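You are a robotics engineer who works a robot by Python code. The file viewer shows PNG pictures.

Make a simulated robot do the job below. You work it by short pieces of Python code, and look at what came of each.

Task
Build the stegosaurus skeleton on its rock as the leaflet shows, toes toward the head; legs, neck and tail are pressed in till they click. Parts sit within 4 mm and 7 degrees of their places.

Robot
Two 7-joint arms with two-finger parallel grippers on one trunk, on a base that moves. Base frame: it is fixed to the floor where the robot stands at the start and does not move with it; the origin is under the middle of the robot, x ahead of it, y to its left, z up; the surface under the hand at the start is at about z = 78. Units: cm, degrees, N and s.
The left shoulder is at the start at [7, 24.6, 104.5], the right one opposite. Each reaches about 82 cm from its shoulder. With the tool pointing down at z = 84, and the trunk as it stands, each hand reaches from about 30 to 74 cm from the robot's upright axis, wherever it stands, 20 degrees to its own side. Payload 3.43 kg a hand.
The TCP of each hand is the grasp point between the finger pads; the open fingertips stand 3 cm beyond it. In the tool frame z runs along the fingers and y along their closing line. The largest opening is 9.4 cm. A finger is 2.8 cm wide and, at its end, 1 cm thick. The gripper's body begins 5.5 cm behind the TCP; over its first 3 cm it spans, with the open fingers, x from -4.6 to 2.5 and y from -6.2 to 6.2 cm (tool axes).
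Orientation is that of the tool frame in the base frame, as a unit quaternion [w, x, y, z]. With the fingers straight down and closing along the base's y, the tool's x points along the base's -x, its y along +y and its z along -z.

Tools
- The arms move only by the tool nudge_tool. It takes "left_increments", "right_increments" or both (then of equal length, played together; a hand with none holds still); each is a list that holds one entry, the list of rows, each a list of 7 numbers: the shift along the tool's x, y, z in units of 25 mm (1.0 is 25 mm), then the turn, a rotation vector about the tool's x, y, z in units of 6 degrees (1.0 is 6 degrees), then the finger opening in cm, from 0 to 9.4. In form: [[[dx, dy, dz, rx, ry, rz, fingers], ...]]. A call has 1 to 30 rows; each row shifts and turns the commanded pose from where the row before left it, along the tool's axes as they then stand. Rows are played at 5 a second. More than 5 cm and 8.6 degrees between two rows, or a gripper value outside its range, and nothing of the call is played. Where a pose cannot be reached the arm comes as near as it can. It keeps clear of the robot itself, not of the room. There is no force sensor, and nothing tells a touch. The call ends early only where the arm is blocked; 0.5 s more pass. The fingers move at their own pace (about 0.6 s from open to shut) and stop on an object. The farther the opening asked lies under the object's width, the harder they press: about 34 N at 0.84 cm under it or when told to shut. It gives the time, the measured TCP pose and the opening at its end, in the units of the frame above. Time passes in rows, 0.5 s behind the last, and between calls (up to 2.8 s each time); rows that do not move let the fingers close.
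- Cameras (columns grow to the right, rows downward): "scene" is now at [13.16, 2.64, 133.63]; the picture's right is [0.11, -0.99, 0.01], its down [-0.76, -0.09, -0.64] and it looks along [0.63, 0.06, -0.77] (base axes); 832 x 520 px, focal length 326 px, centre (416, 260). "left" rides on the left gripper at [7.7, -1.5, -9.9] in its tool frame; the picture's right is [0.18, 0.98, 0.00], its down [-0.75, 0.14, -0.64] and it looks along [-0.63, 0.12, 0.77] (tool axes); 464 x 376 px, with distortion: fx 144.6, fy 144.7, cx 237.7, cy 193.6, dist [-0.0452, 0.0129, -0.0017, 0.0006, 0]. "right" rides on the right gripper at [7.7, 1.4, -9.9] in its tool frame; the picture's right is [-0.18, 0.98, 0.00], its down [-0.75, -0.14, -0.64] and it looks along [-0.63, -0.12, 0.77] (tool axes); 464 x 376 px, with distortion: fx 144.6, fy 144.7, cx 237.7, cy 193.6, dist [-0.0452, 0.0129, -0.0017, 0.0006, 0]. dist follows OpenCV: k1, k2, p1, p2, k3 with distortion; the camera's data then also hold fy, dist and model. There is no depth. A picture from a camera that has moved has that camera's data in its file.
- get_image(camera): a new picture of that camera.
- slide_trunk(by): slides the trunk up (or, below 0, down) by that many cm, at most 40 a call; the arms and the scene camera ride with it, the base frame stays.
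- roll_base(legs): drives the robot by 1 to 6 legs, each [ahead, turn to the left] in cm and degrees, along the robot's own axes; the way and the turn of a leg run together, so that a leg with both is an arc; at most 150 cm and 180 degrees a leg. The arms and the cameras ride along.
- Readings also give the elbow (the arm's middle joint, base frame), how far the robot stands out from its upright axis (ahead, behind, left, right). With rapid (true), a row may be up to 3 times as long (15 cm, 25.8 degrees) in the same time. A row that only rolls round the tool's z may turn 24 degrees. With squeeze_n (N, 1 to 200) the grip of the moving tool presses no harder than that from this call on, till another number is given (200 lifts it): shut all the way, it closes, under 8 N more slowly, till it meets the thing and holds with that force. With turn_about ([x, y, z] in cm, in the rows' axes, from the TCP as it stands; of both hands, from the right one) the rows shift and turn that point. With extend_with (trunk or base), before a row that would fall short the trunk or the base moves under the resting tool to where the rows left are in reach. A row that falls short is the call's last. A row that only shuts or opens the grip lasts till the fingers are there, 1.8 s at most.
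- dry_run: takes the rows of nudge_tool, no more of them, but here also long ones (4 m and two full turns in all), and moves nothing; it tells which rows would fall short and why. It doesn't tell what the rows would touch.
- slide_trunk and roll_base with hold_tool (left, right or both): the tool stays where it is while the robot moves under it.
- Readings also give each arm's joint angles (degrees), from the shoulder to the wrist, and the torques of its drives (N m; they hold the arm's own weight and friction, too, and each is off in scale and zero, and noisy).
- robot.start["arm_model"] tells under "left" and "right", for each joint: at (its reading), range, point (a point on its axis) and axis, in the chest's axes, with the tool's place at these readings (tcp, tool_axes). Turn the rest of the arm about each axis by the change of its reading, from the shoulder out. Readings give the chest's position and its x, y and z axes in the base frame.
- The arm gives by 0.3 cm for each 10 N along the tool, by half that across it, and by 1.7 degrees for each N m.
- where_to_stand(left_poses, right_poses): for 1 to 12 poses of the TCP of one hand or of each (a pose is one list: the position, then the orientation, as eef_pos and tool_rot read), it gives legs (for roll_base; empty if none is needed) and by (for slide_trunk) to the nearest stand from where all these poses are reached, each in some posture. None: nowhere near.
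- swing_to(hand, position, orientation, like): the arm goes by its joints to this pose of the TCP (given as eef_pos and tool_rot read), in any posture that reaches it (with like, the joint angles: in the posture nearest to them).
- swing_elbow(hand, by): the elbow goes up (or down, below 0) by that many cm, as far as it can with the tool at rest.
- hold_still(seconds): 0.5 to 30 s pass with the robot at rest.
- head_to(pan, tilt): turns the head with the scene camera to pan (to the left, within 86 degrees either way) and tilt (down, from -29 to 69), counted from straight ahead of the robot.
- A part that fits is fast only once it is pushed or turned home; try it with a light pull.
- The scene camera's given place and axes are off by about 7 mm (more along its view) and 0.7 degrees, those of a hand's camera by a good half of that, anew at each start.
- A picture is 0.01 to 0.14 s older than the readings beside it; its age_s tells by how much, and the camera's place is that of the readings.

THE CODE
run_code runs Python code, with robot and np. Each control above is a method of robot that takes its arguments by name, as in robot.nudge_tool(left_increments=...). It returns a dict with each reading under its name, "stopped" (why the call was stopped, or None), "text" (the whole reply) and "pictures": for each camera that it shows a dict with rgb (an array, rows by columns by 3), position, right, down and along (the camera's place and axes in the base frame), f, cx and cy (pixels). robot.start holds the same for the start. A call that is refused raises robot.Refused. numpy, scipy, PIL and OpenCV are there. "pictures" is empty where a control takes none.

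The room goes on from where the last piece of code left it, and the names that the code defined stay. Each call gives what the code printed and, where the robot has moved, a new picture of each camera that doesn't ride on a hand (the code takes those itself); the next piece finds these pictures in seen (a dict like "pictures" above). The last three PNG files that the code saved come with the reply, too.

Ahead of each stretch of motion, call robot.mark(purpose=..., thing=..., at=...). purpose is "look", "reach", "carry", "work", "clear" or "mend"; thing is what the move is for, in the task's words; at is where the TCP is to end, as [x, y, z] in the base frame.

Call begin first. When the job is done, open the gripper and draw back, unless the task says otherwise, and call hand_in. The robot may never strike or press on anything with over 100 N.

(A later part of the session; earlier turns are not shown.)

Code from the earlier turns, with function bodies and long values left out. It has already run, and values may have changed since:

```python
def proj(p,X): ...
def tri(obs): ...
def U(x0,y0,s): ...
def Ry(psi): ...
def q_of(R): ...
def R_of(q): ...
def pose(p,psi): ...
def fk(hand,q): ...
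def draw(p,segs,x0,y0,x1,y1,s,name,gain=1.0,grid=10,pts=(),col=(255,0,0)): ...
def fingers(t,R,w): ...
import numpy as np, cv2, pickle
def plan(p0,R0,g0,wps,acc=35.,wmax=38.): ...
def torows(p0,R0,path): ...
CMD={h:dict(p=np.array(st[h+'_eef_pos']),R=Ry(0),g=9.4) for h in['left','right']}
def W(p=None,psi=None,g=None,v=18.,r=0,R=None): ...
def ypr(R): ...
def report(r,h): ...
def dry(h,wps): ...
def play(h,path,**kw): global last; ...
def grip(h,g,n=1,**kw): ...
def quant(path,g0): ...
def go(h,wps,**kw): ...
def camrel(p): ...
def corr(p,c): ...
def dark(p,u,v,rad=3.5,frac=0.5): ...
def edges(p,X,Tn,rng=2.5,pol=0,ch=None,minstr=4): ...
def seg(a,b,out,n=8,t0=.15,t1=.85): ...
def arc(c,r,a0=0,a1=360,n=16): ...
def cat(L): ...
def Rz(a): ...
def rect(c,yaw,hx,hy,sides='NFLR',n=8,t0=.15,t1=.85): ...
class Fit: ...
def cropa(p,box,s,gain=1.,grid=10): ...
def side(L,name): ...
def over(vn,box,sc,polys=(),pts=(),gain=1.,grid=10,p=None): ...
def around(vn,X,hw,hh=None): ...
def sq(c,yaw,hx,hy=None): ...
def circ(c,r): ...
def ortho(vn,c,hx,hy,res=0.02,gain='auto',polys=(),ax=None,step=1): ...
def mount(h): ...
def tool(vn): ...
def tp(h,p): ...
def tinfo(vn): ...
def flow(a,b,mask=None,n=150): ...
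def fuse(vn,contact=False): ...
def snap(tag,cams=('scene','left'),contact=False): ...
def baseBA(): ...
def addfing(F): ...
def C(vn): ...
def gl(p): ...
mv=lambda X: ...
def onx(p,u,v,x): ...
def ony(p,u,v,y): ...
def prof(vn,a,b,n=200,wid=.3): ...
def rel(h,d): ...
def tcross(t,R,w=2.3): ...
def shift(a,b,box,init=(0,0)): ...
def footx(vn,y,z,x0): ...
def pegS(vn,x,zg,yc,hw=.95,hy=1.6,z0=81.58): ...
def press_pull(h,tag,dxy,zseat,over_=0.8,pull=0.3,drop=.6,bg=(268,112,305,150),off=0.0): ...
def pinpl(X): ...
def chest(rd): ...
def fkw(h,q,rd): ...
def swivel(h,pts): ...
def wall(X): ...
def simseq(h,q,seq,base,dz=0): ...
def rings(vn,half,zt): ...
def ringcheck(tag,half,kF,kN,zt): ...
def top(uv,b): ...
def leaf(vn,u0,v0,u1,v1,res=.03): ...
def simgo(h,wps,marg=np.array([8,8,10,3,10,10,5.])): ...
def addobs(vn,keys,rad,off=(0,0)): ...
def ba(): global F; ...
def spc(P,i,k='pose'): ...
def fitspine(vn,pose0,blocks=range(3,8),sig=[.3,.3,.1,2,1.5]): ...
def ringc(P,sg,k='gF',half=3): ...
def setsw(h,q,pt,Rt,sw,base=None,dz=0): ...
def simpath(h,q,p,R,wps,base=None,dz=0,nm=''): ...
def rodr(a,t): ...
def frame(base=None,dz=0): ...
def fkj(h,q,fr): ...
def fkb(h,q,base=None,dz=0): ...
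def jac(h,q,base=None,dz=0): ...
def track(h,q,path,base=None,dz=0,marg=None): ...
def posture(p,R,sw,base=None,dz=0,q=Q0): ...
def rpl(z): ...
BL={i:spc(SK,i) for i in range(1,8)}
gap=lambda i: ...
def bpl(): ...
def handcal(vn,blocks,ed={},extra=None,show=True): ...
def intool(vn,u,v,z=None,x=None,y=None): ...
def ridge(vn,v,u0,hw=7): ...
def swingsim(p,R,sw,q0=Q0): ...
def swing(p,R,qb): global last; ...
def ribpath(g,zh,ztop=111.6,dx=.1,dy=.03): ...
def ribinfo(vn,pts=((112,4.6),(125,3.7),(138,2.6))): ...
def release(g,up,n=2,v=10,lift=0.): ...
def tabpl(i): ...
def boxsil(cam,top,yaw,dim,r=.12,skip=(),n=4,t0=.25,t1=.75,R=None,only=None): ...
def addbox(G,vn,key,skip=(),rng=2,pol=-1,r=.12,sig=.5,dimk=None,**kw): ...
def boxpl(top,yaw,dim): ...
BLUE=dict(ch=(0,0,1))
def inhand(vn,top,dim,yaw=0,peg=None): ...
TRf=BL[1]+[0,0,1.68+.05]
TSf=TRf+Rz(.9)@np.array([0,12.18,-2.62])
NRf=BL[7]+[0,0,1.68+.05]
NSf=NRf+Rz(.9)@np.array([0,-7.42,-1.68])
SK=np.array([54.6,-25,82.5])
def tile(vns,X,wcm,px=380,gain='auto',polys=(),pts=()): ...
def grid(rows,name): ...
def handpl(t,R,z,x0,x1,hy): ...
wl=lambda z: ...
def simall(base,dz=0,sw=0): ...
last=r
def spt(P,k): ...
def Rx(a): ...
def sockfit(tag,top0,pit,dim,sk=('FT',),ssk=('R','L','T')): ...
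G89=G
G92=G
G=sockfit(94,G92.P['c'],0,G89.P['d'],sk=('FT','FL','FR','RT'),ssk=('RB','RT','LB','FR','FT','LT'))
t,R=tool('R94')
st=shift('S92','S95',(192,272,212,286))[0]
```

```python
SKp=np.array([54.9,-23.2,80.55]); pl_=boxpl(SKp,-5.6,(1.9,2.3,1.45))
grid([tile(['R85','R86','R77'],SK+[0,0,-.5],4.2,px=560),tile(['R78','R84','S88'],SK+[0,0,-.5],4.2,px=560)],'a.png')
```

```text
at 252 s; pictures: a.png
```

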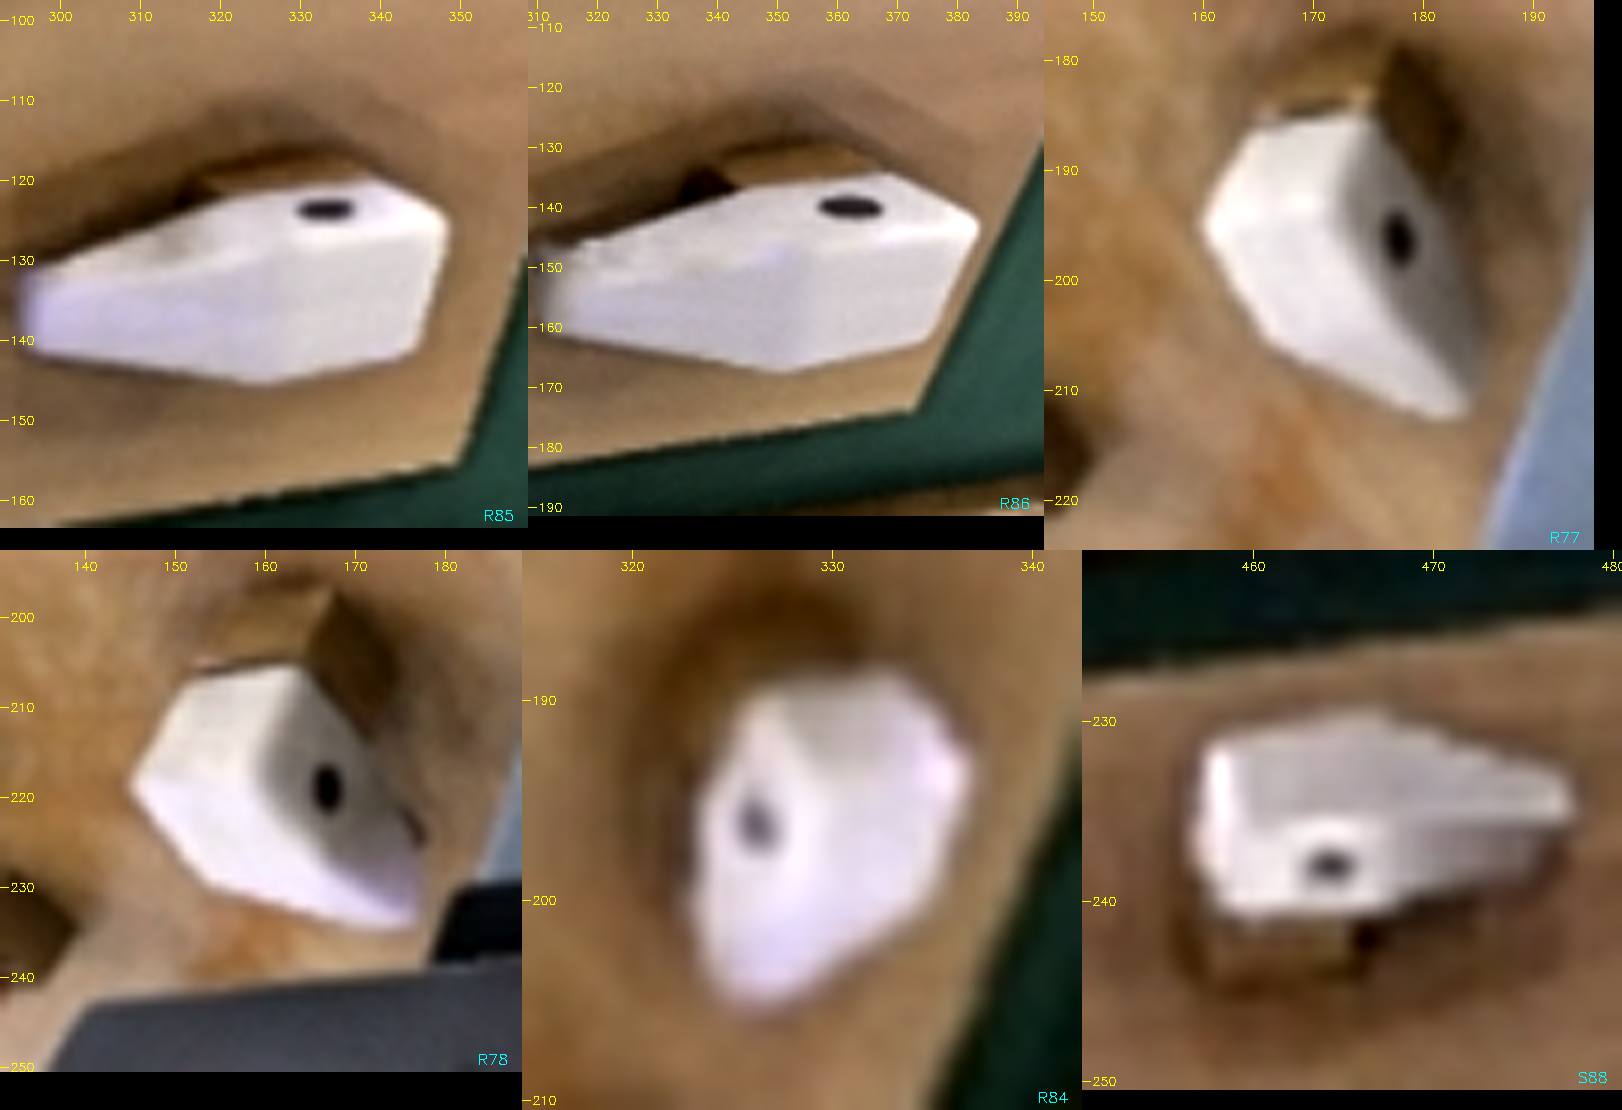

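```python
from scipy.spatial import ConvexHull
def skv(P,key='p'):
    x,y,z,yaw=P[key][:4]; S=P['s'].reshape(3,4); o=[]
    for ys,hw,zb,zt in S:
        for a,zz in((-1,zb),(1,zb),(1,zt),(-1,zt)): o.append([a*hw,ys,zz])
    return np.array(o)@Rz(yaw).T+[x,y,z]
def addhull(G,vn,fv,rng=2,keep=None,minlen=3,sig=.5,pol=-1,**kw):
    p=G.cam(vn); X=fv(G.P); uv=proj(p,X); h=ConvexHull(uv).vertices; c=X.mean(0); cam=p['position']
    for a,b in zip(h,np.roll(h,-1)):
        ln=np.linalg.norm(uv[a]-uv[b])
        if ln<minlen or (keep and not keep(a,b,uv)): continue
        o=np.cross(X[b]-X[a],cam-X[a]); o/=np.linalg.norm(o); o*=np.sign(o@(X[a]-c)); m=min(.4,1.5/ln)
        G.ed(vn,lambda P,a=a,b=b,o=o,n=int(np.clip(ln/3,2,7)),m=m:(lambda Y:seg(Y[a],Y[b],o,n,m,1-m))(fv(P)),rng=rng,pol=pol,name='%d-%d'%(a,b),sig=sig,**kw)
P0=dict(p=np.array([54.9,-23.2,80.55,-5.6]),s=np.array([1.05,1.0,0,2.5, -1.2,1.2,0,2.9, -4.9,.55,.4,1.4]))
vs=['R85','R86','R88','R77','R78','R84','S88','S37','S77','R37','R0']
for it,sc in enumerate((2,1.3,.8)):
    G=Fit(); G.par('p',P0['p'],[1,.001,.001,1],mean=[54.9,-23.2,80.55,-5.6]); G.par('s',P0['s'],1.)
    for vn in vs: G.par('v'+vn,P0.get('v'+vn,np.zeros(6)),[.05]*3+[.07]*3)
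    for vn in vs: addhull(G,vn,skv,rng=2*sc,**BLUE)
    G.solve((1,)); P0=G.P
G.show(['p'],thr=1.0); print(G.P['s'].reshape(3,4).round(2)); print(G.sd['s'].reshape(3,4).round(2)); GK=G
def skpl(X): return [X[[0,1,2,3,0]],X[[4,5,6,7,4]],X[[8,9,10,11,8]]]+[X[[i,i+4,i+8]] for i in range(4)]
pl_=skpl(skv(G.P))
grid([tile(['R85','R86','R77'],SK+[0,0,-.5],4.2,px=560,polys=pl_),tile(['R78','R84','S88'],SK+[0,0,-.5],4.2,px=560,polys=pl_)],'a.png')
```

```text
p [ 54.993 -23.2    80.55   -5.281] +- [0.03 0.   0.   0.32]
cost 58.6
  ed R85 3-2 0 / 4 
  ed R86 3-2 0 / 5 
  ed R86 2-6 5 / 7 mean 0.32 rms 0.61
  ed R86 9-8 2 / 3 mean 1.11 rms 1.31
  ed R86 8-4 7 / 7 mean -0.21 rms 0.60
  ed R88 9-8 2 / 2 mean -0.77 rms 0.79
  ed R77 3-0 3 / 4 mean 0.45 rms 0.82
  ed R77 0-1 0 / 2 
  ed R77 9-10 2 / 2 mean 0.88 rms 0.89
  ed R78 0-1 0 / 3 
  ed R78 5-9 3 / 4 mean 0.61 rms 0.79
  ed R78 9-10 0 / 2 
  ed R78 7-3 2 / 4 mean 0.79 rms 0.88
  ed R84 0-1 2 / 2 mean 0.95 rms 0.95
  ed S37 0-1 2 / 2 mean 0.73 rms 0.74
  ed R37 4-0 3 / 3 mean -0.25 rms 0.65
  ed R0 4-0 3 / 3 mean 0.04 rms 0.91
[[ 0.34  0.74  0.11  2.99]
 [-2.18  1.16  0.54  2.35]
 [-5.32  0.5   0.37  1.19]]
[[0.03 0.02 0.06 0.06]
 [0.08 0.03 0.07 0.06]
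 [0.03 0.02 0.08 0.05]]
at 252 s; pictures: a.png
```

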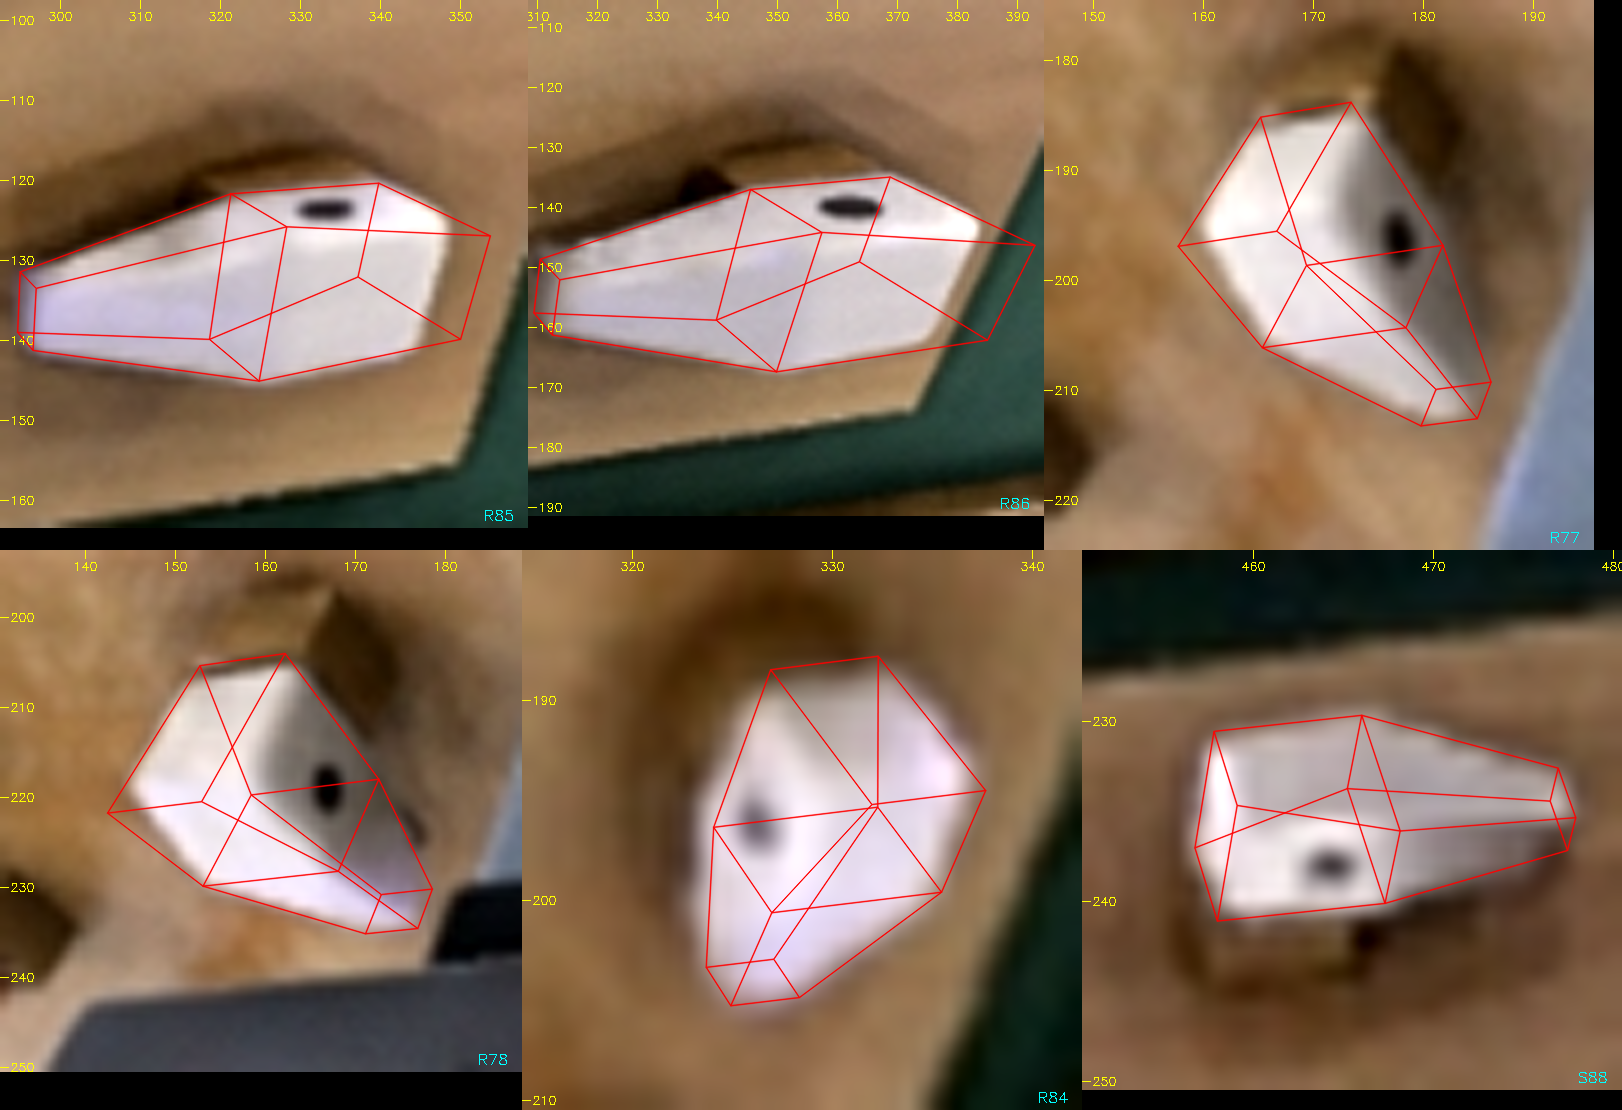

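```python
def skv(P,key='p'):
    x,y,z,yaw=P[key][:4]; S=P['s'].reshape(3,5); o=[]
    for ys,hb,ht,zb,zt in S: o+=[[-hb,ys,zb],[hb,ys,zb],[ht,ys,zt],[-ht,ys,zt]]
    return np.array(o)@Rz(yaw).T+[x,y,z]
KP={'R85':{3:(348.5,125.5),2:(344.5,141.3),6:(325,145.3),7:(327,128.7),0:(339.5,120),4:(321.5,121.8),11:(297,133),10:(296.5,141)},
'R86':{3:(383.8,143.3),2:(374.7,162.3),6:(350,167.5),7:(353,147.5),0:(368.5,134.3),4:(345,137)},
'R77':{1:(174.8,184.8),0:(164.5,186.3),3:(159.8,195),2:(172,193.5),7:(166,206)},'R78':{1:(163.3,205.2),0:(151.5,207),3:(144.8,219),2:(158.5,218),7:(153.5,230)}}
P0=dict(p=np.array([54.9,-23.2,80.55,-5.6]),s=np.array([.3,.9,.9,0,2.3, -2.1,1.1,1.1,0,2.4, -5.3,.55,.55,.3,1.2]))
def eye(P,sd): return P['p'][:3]+Rz(P['p'][3])@(P['e']*[sd,1,1])
for it,sc in enumerate((0,1,.7)):
    G=Fit(); G.par('p',P0['p'],[1,.001,.001,1],mean=[54.9,-23.2,80.55,-5.6]); G.par('s',P0['s'],1.); G.par('e',P0.get('e',[1.1,-1.2,1.5]),1)
    for vn in vs: G.par('v'+vn,P0.get('v'+vn,np.zeros(6)),[.05]*3+[.07]*3)
    for vn,o in KP.items():
        for i,uv in o.items(): G.pt(vn,lambda P,i=i:skv(P)[i],*uv,.8 if it==0 else 1.5)
    for vn,uv,rad,sd in (('R85',(333.3,123.6),3.2,-1),('R86',(362,140),4.5,-1),('R77',(177.8,196.2),3,1),('R78',(167,219),3.5,1),('R84',(326.2,196.3),2,-1),('S88',(464.3,238),2,-1),('S37',(576.3,299.5),2.2,-1)):
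        G.pt(vn,lambda P,sd=sd:eye(P,sd),*uv,.3)
    if it:
        for vn in vs: addhull(G,vn,skv,rng=2*sc,**BLUE)
    G.solve((1,)); P0=G.P
G.show(['p','e'],thr=1.2); print(G.P['s'].reshape(3,5).round(2)); print(G.sd['s'].reshape(3,5).round(2)); GK=G
pl_=skpl(skv(G.P))+boxpl([55.0,-23.9,80.55],-5.5,(1.9,2.3,1.45))[1:]
grid([tile(['R85','R86','R77'],SK+[0,0,-.5],4.2,px=560,polys=pl_),tile(['R78','R84','S88'],SK+[0,0,-.5],4.2,px=560,polys=pl_)],'a.png')
```

```text
p [ 55.082 -23.2    80.55   -5.988] +- [0.03 0.   0.   0.32]
e [ 1.146 -1.238  1.519] +- [0.02 0.03 0.04]
cost 29.7
  pt R85  [ 1.76 -0.95]
  pt R85  [-0.36  1.36]
  pt R86  [ 4.14 -1.36]
  pt R78  [-0.38 -1.26]
  ed R88 9-8 3 / 3 mean 0.15 rms 0.97
  ed R78 9-10 0 / 2 
[[ 0.17  1.01  0.97  0.29  2.29]
 [-2.15  1.18  1.08  0.4   2.38]
 [-5.36  0.61  0.46  0.56  1.08]]
[[0.03 0.02 0.02 0.05 0.04]
 [0.05 0.05 0.03 0.11 0.06]
 [0.04 0.02 0.08 0.07 0.06]]
at 252 s; pictures: a.png
```

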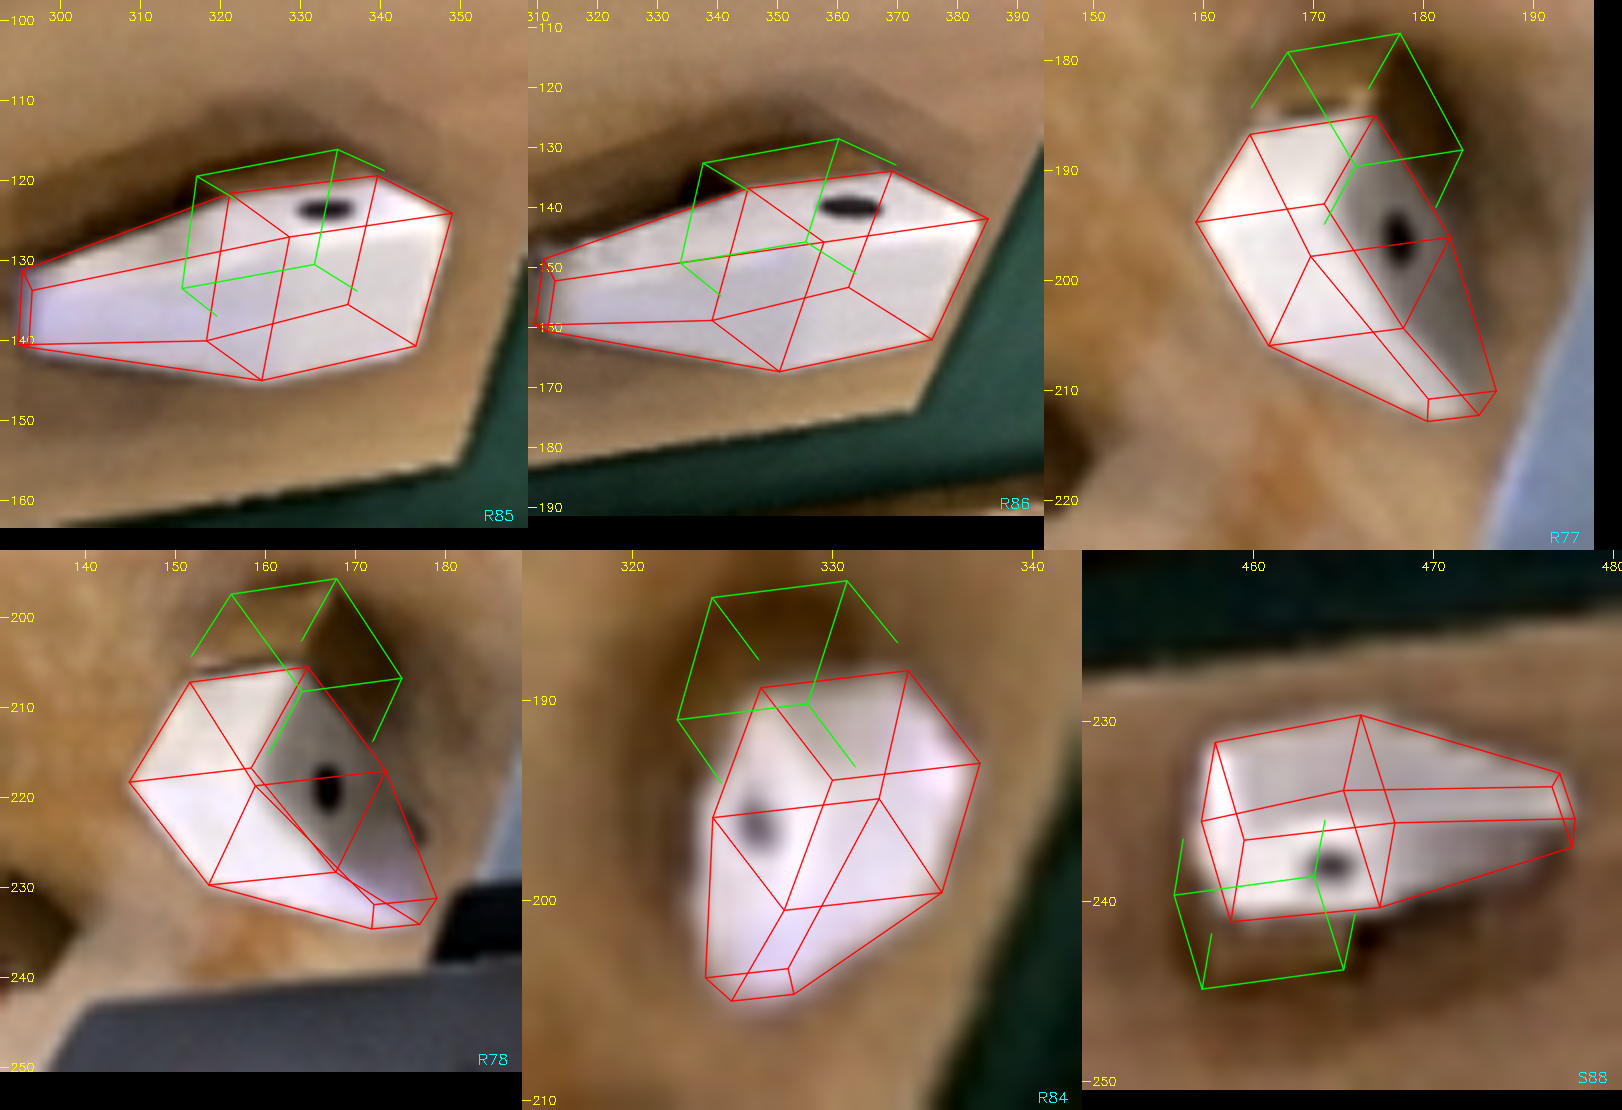

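```python
KG=np.array([54.98,-24.25,84.3]); HK=KG+[0,0,4.6]
qb=swingsim(HK,Ry(-95.8),0,q0=np.array([140,35,-25,100,0,-30,95.]))
q,p_,R_=simpath('right',qb,HK,Ry(-95.8),[W(KG,v=6)],nm='down')
q,p_,R_=simpath('right',q,p_,R_,[W(KG+[0,0,3],v=4),W(KG+[0,0,14],v=12,r=6),W(NSf+[0,-.3,8],-89.1,v=16,r=2),W(NSf+[0,-.3,5.5],v=6)],nm='carry')
print('by rows:'); simpath('right',np.array(last['right_joint angles']),CMD['right']['p'],CMD['right']['R'],[W((57,5,106),v=22,r=14),W(HK+[0,0,6],-95.8,v=22,r=5),W(HK,v=10)])
```

```text
from [117.6 -15.5   8.1  46.1  23.5 -83.2  76.1] to [132.  40. -30.  94.   8. -31.  90.]
   [ 48.2  33.4 106.5] [ 1. -0.  0.] elbow [ 29.   8. 134.] wall 49.7 77.3
   [ 54.6  27.  105.8] [-12.   0.  -2.] elbow [ 31.   5. 135.] wall 47.2 71.6
   [ 59.7  19.7 104.8] [-25.   0.  -4.] elbow [ 33.   2. 136.] wall 44.3 64.7
   [ 63.3  11.7 103.4] [-37.   0.  -5.] elbow [ 35.  -2. 137.] wall 41.0 57.1
   [ 65.2   3.4 101.4] [-49.  -0.  -5.] elbow [ 36.  -5. 138.] wall 37.6 49.0
   [65.2 -4.8 98.9] [-61.  -1.  -5.] elbow [ 37.  -9. 138.] wall 34.0 40.8
   [ 63.5 -12.4  95.9] [-73.  -1.  -4.] elbow [ 38. -13. 138.] wall 30.2 33.0
   [ 60.  -19.   92.5] [-85.  -1.  -2.] elbow [ 38. -16. 137.] wall 26.2 26.1
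   [ 55.  -24.2  88.9] [-96.   0.  -0.] elbow [ 38. -20. 136.] wall 20.3 20.3
  down   n5 q [123.  44. -24.  89.   7. -28.  89.] j1max 131 j2min 41 |j6|min 28 j7max 90 j4max 93 elb [ 39. -20. 133.] sw -0 d 48.9 wall 21.6
  carry  n17 q [146.  10. -20. 116.  14. -34. 105.] j1max 150 j2min 10 |j6|min 28 j7max 106 j4max 116 elb [ 30.  -9. 146.] sw -3 d 48.6 wall 21.7
by rows:
         n24 q [127.  33. -33.  94.  29. -33.  76.] j1max 142 j2min -15 |j6|min 33 j7max 77 j4max 102 elb [ 38. -17. 136.] sw -10 d 59.2 wall 24.5
at 252 s; pictures: none, as the robot has not moved
```

```python
robot.mark(purpose='reach',thing='skull',at=[float(x) for x in KG])
swing(HK,Ry(-95.8),qb); snap(97,('scene','right'))
G=Fit(); G.par('p',GK.P['p'],[.3,.3,.03,1]); G.par('s',GK.P['s'],.03); addhull(G,'R97',skv,rng=2,**BLUE); G.solve((1.2,.8)); G.show(['p'],thr=.8)
t,R=tool('R97'); print('origin in tool',R.T@(G.P['p'][:3]-t))
pl_=skpl(skv(GK.P))+boxpl([55.02,-23.95,80.55],-5.5,(1.9,2.3,1.45))[1:]
side([over('R97',(200,110,280,210),9,polys=pl_,gain='auto'),G.view('R97',(200,110,280,210),9,gain='auto')],'a.png')
side([over('R97',(0,0,464,376),3,grid=50)],'b.png')
```

```text
right t 255.3 pos [ 54.98 -24.18  89.02] cmd [ 54.98 -24.25  88.9 ] d [0.   0.07 0.12] yaw,tx,ty [-95.592  -0.17   -0.154] grip 3.99 stopped None
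   q [131.6, 39.7, -30.0, 93.6, 9.5, -30.9, 89.0] tq [13.38, -6.91, -0.59, -3.18, 0.06, 0.17, -0.08]
   elbow [37.18, -20.7, 136.31]
R97 fused [ 54.943 -24.227  88.902] [-95.6   -0.09  -0.15] meas-cmd-off [-0.056  0.034  0.003] w 3.99
p [ 55.056 -23.159  80.552  -5.749] +- [0.02 0.04 0.03 0.52]
cost 3.9
origin in tool [ 1.085 -0.014  8.349]
at 255 s; pictures: scene, a.png, b.png
```

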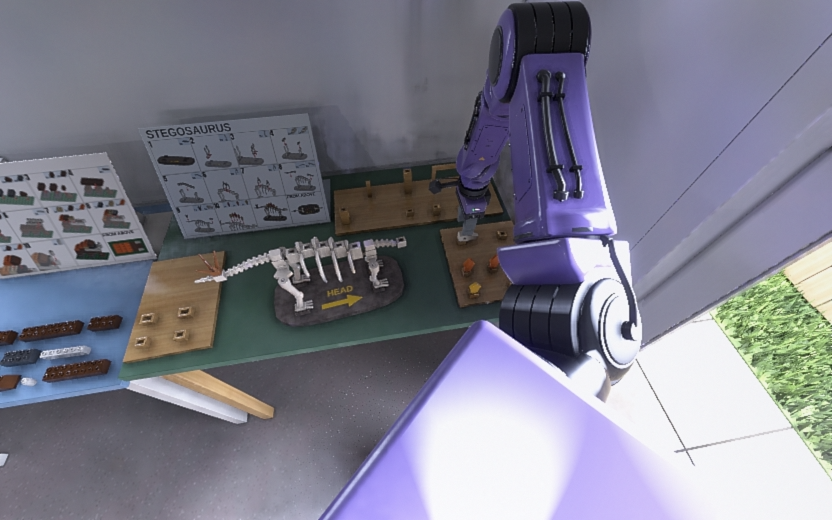

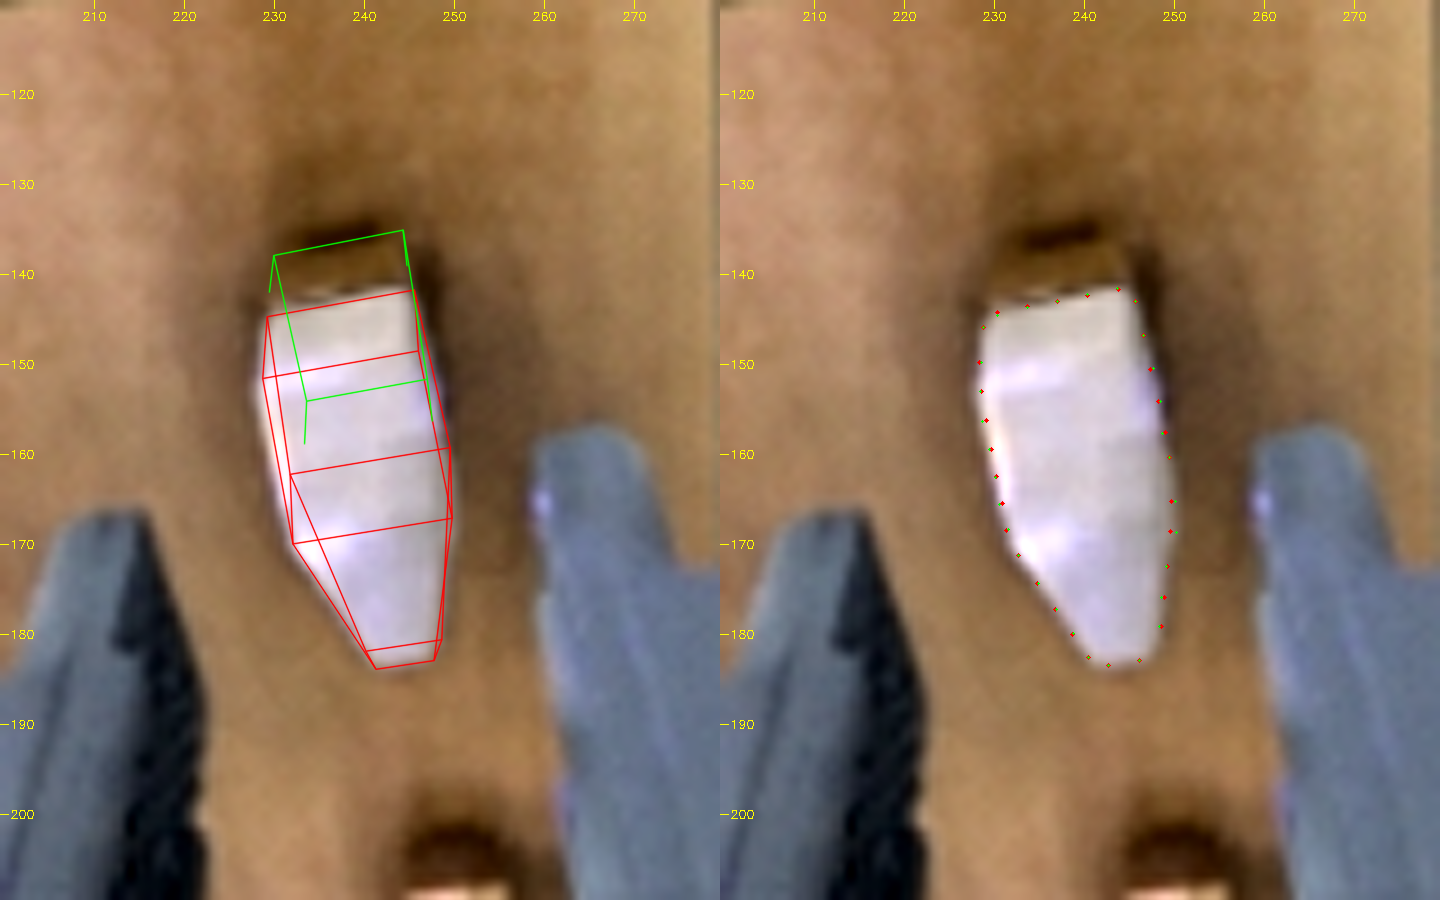

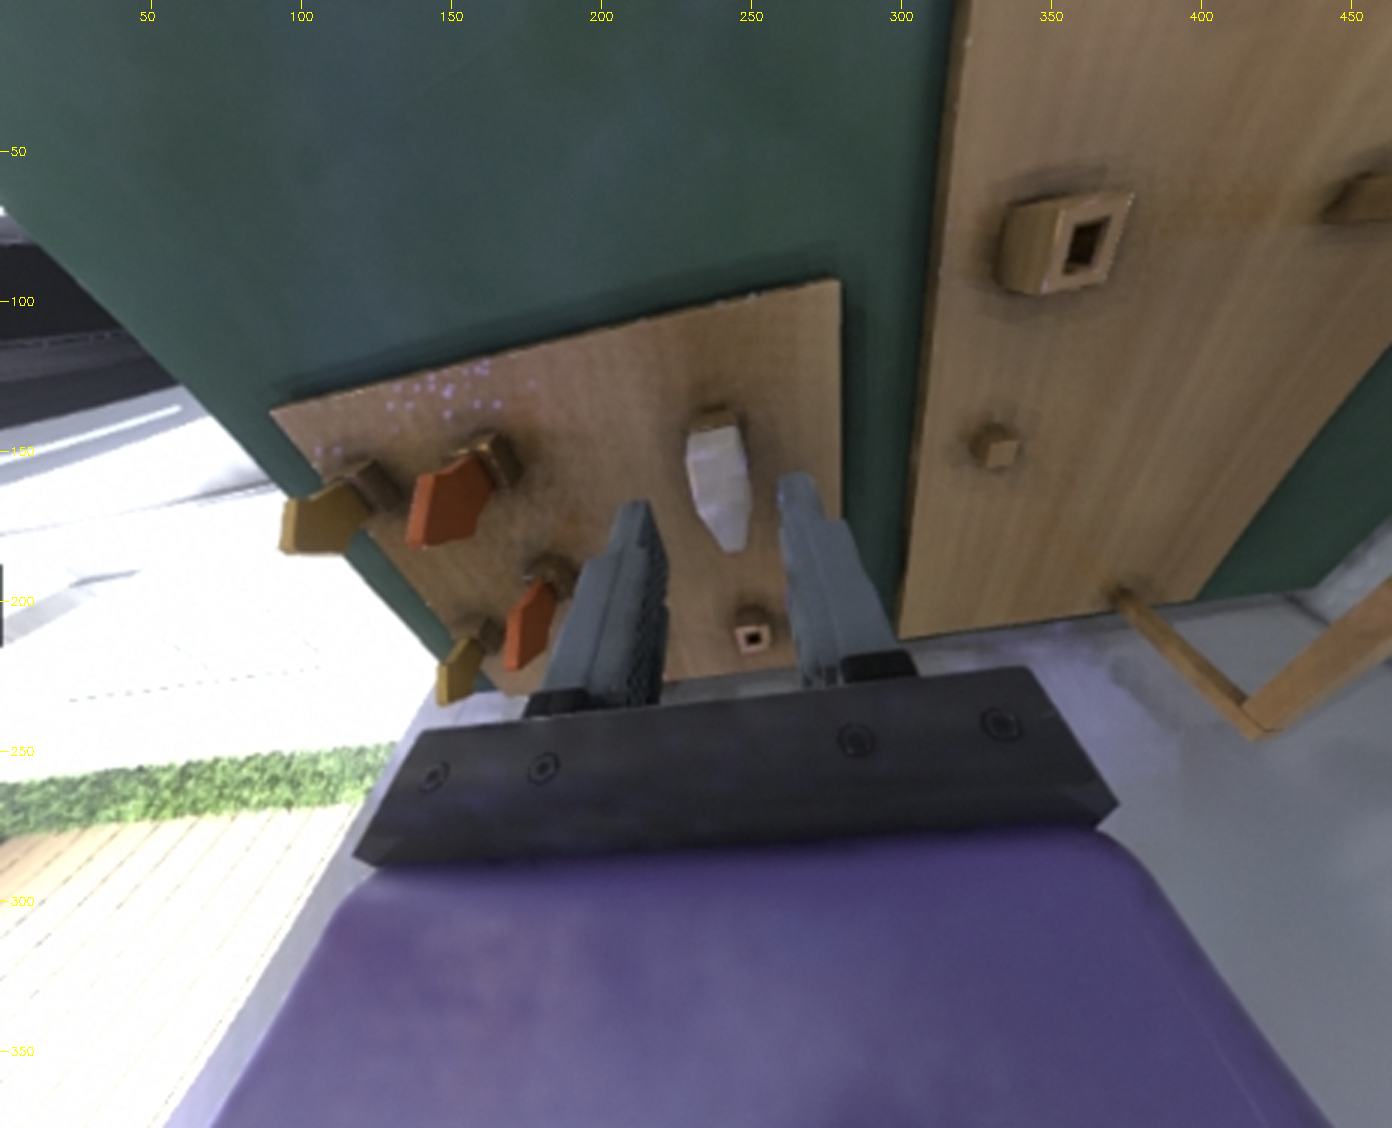

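```python
go('right',[W(rel('right',(0,0,-4.62)),v=6)]); snap(98,('right',))
grip('right',0.0,squeeze_n=20); snap(99,('scene','right'))
if 1.9<last['right_grip_width']<2.5:
    robot.mark(purpose='carry',thing='skull',at=[float(x) for x in (NSf+[0,-.3,3.6]).round(2)])
    go('right',[W(rel('right',(0,0,2.0)),v=4)]); snap(100,('scene','right'))
    side([over(vn,(215,135,265,215),11,gain='auto') for vn in ('R98','R99','R100')],'a.png')
```

```text
right t 256.7 pos [ 55.03 -24.28  84.18] cmd [ 54.98 -24.25  84.28] d [ 0.05 -0.03 -0.1 ] yaw,tx,ty [-95.592  -0.17   -0.154] grip 3.99 stopped None
   q [121.8, 43.1, -23.7, 88.3, 9.5, -27.7, 87.5] tq [13.82, -5.64, -0.51, -2.76, 0.04, 0.18, -0.13]
R98 fused [ 54.969 -24.266  84.196] [-95.64  -0.05  -0.12] meas-cmd-off [-0.016 -0.024 -0.125] w 3.99
right t 257.7 pos [ 55.   -24.28  84.29] cmd [ 54.98 -24.25  84.28] d [ 0.02 -0.03  0.01] yaw,tx,ty [-95.592  -0.247  -0.069] grip 2.19 stopped None
   q [121.7, 42.8, -23.7, 88.2, 9.6, -28.0, 87.8] tq [13.64, -6.17, -0.32, -2.84, 0.1, 0.26, -0.08]
R99 fused [ 54.957 -24.263  84.238] [-95.67  -0.13  -0.02] meas-cmd-off [-0.034 -0.019 -0.063] w 2.19
right t 258.9 pos [ 55.02 -24.24  86.16] cmd [ 54.98 -24.25  86.28] d [ 0.04  0.01 -0.12] yaw,tx,ty [-95.592  -0.247  -0.069] grip 2.19 stopped None
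   q [126.4, 42.2, -26.2, 90.6, 7.5, -29.2, 89.8] tq [14.57, -7.14, -0.9, -2.52, 0.12, 0.06, -0.07]
R100 fused [ 54.984 -24.25   86.25 ] [-95.57  -0.26   0.02] meas-cmd-off [ 0.006  0.    -0.045] w 2.19
at 259 s; pictures: scene, a.png
```

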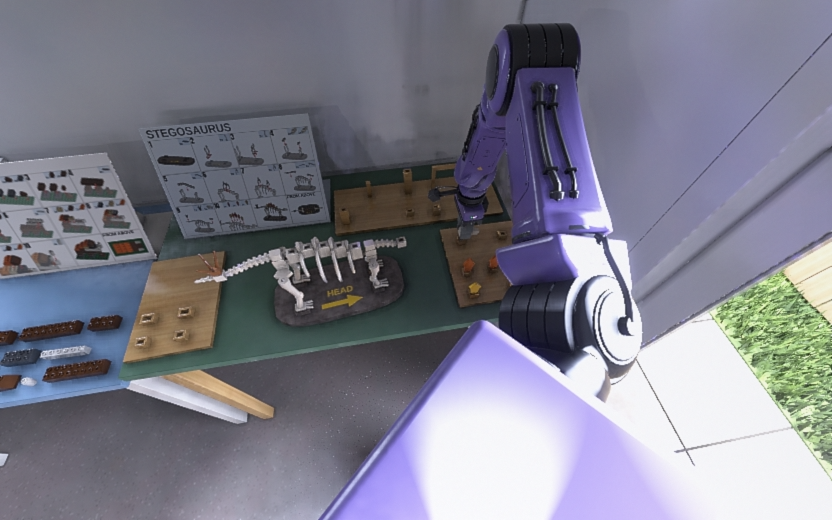

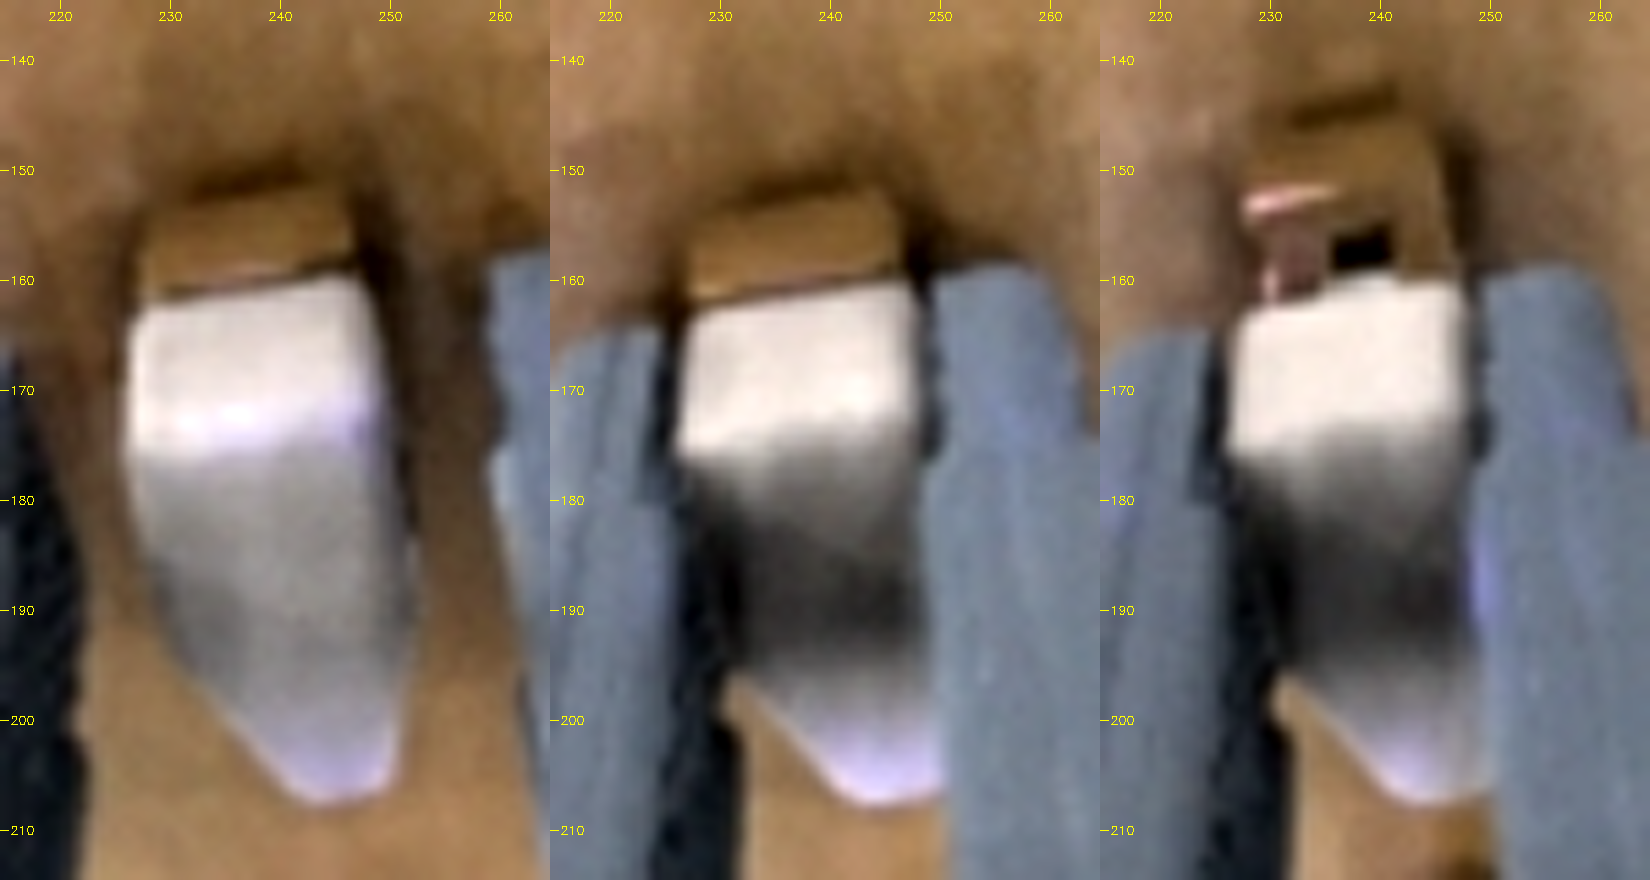

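```python
print([intool('R100',u,v,z=4.8).round(2) for u,v in((235.4,159.9),(241.4,159.0))], 'hole',[intool('R100',u,v,z=5.85).round(2) for u,v in((235.4,156.1),(241.0,155.0))])
ZK=NSf[2]+3.55; kx,ky=NSf[0]+.02,NSf[1]+.05-.28
wps=[W(rel('right',(0,0,12)),v=13,r=6),W((kx,ky,101.6),-89.1,v=16,r=1.6),W((kx,ky,ZK+2.0),v=6)]
simpath('right',np.array(last['right_joint angles']),CMD['right']['p'],CMD['right']['R'],wps); dry('right',wps)
go('right',wps); snap(101,('scene','right'))
pl=[sq(BL[i],.9,.914,1.167) for i in (2,3,4,5,6)]+[sq(TRf,.9,.85,1.07),sq(TSf,.9,.8,1.05),sq(NRf,.9,.85,1.07),sq(NSf,.9,.75,1.0)]
side([over(vn,(222,140,256,175),22,gain='auto') for vn in ('R100','R101')],'c.png')
side([over('R101',(190,20,290,220),4,polys=pl[4:5]+pl[7:]),over('S101',(340,200,450,290),9,polys=pl)],'a.png')
```

```text
[array([ 0.7 , -0.27,  4.8 ]), array([0.69, 0.38, 4.8 ])] hole [array([ 0.64, -0.3 ,  5.85]), array([0.65, 0.34, 5.85])]
         n14 q [147.  10. -20. 116.  15. -34. 105.] j1max 150 j2min 10 |j6|min 30 j7max 106 j4max 116 elb [ 30.  -9. 146.] sw -3 d 47.7 wall 21.7
14 rows: every row is in reach
right t 262.2 pos [48.9  -5.62 99.35] cmd [48.935 -5.831 99.223] d [-0.035  0.211  0.127] yaw,tx,ty [-89.352  -0.244   0.08 ] grip 2.19 stopped None
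   q [146.2, 9.7, -20.0, 115.8, 15.6, -33.8, 105.1] tq [15.9, -2.63, -1.27, -2.86, 0.02, 0.2, -0.15]
R101 fused [48.873 -5.703 99.309] [-89.29  -0.21   0.07] meas-cmd-off [-0.092  0.191  0.13 ] w 2.19
at 262 s; pictures: scene, c.png, a.png
```

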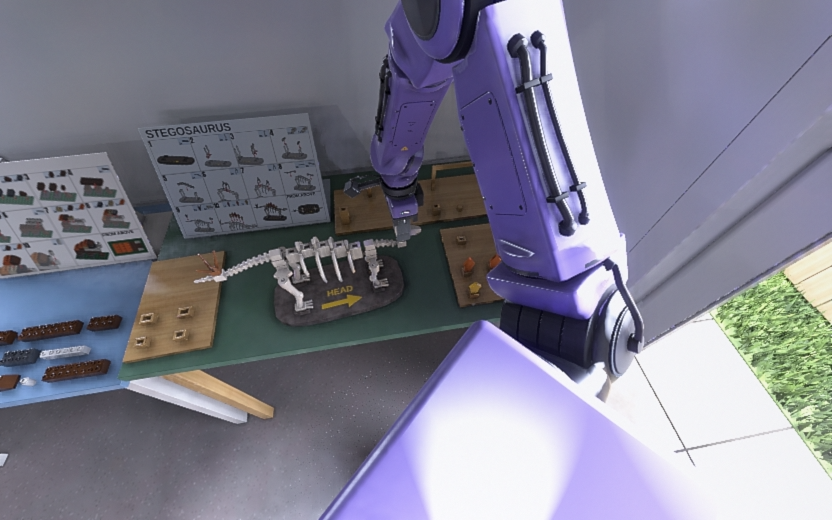

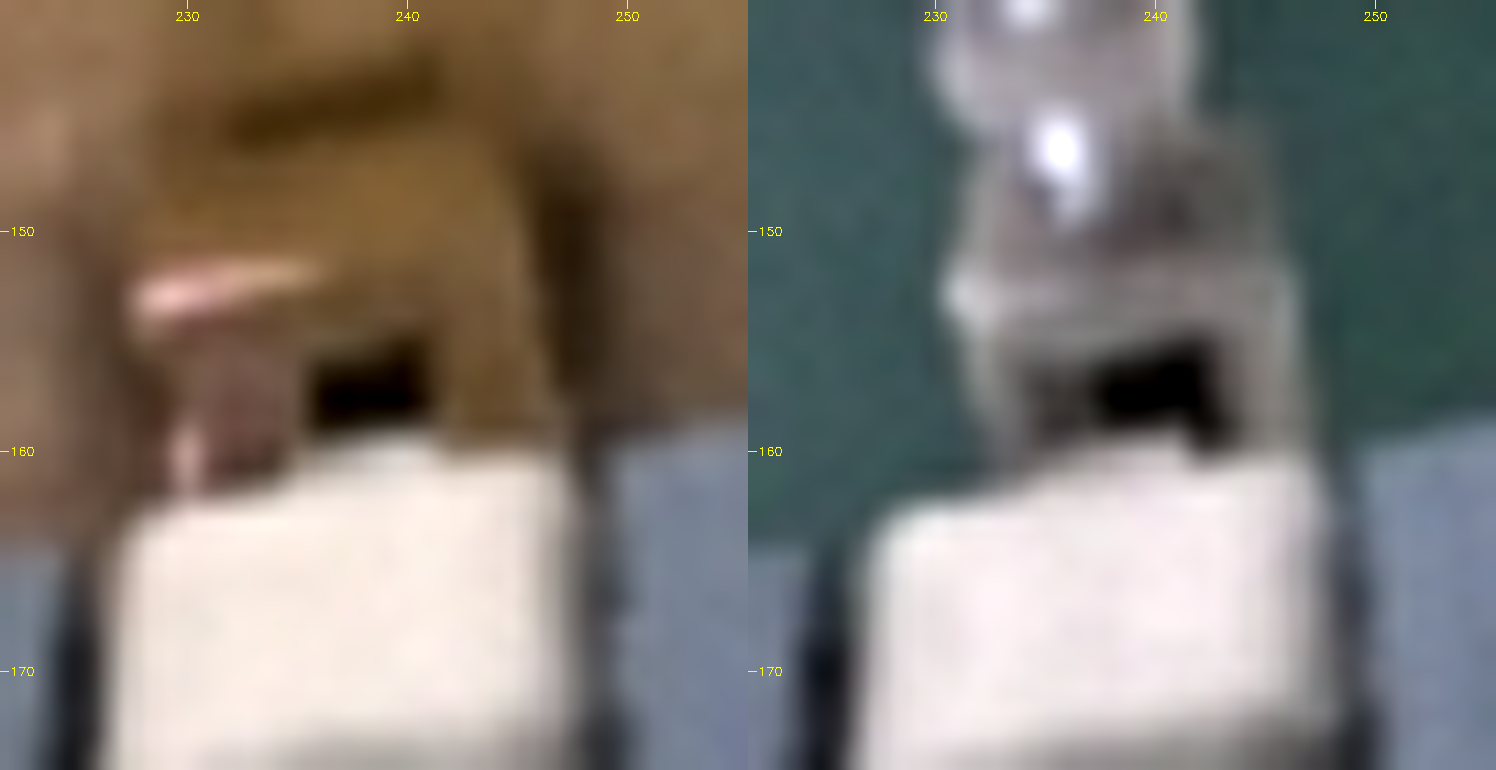

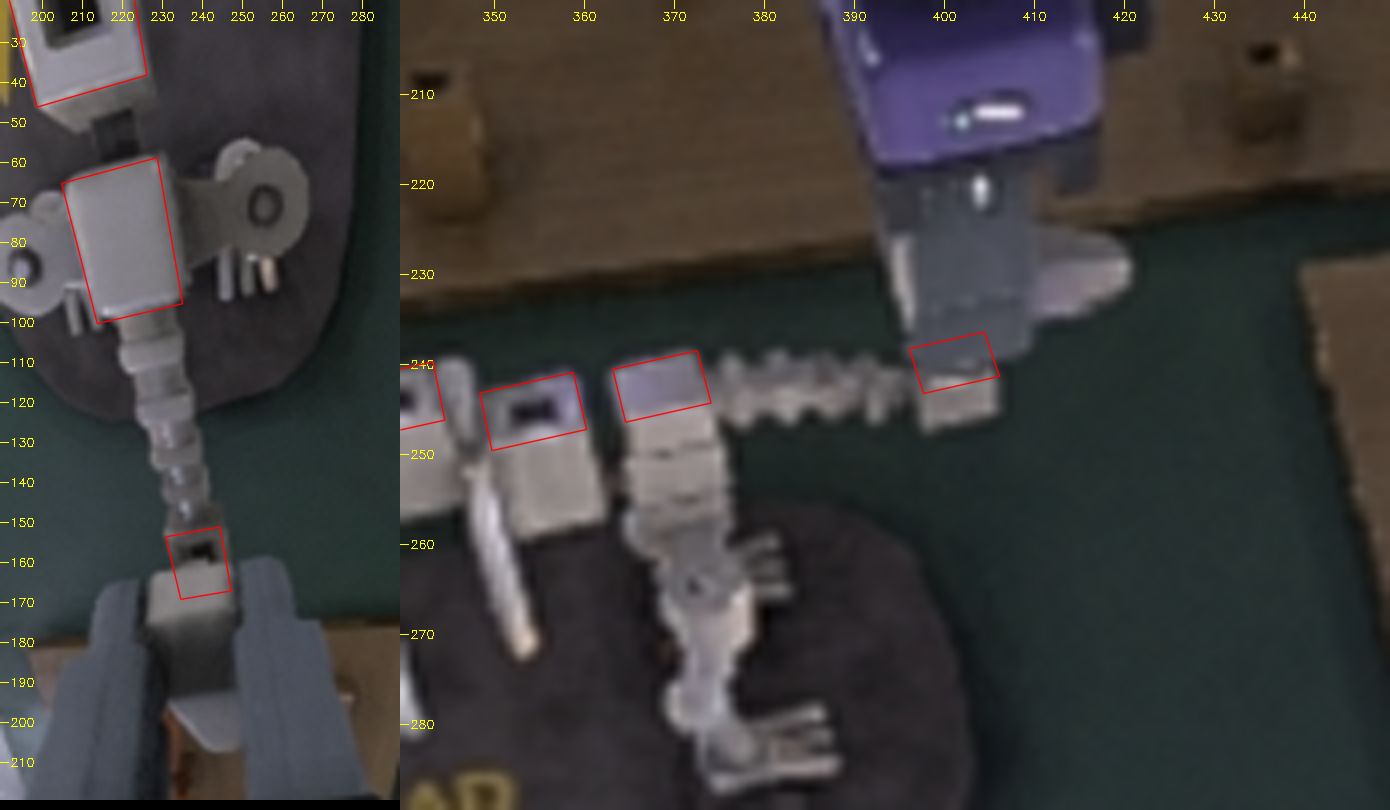

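```python
go('right',[W(rel('right',(.17,-.02,-.4)),v=1.8,r=.15),W(rel('right',(.17,-.02,-1.0)),v=1.5)]); snap(102,('scene','right'))
print('neck',shift('S101','S102',(375,236,395,250)),'tail',shift('S101','S102',(195,250,235,285)))
side([over(vn,(222,145,256,175),22,gain='auto') for vn in ('R101','R102')],'c.png')
```

```text
right t 263.6 pos [49.14 -5.8  98.19] cmd [49.105 -5.851 98.223] d [ 0.035  0.051 -0.033] yaw,tx,ty [-89.352  -0.244   0.08 ] grip 2.19 stopped None
   q [144.4, 10.4, -19.7, 115.0, 15.5, -32.5, 104.4] tq [16.09, -2.65, -1.32, -2.8, 0.0, 0.18, -0.12]
R102 fused [49.049 -5.801 98.219] [-89.34  -0.17   0.03] meas-cmd-off [-0.084  0.074 -0.006] w 2.19
neck (array([ 0.04, -0.03], dtype=float32), 0.978) tail (array([ 0.08, -0.07], dtype=float32), 0.991)
at 264 s; pictures: scene, c.png
```

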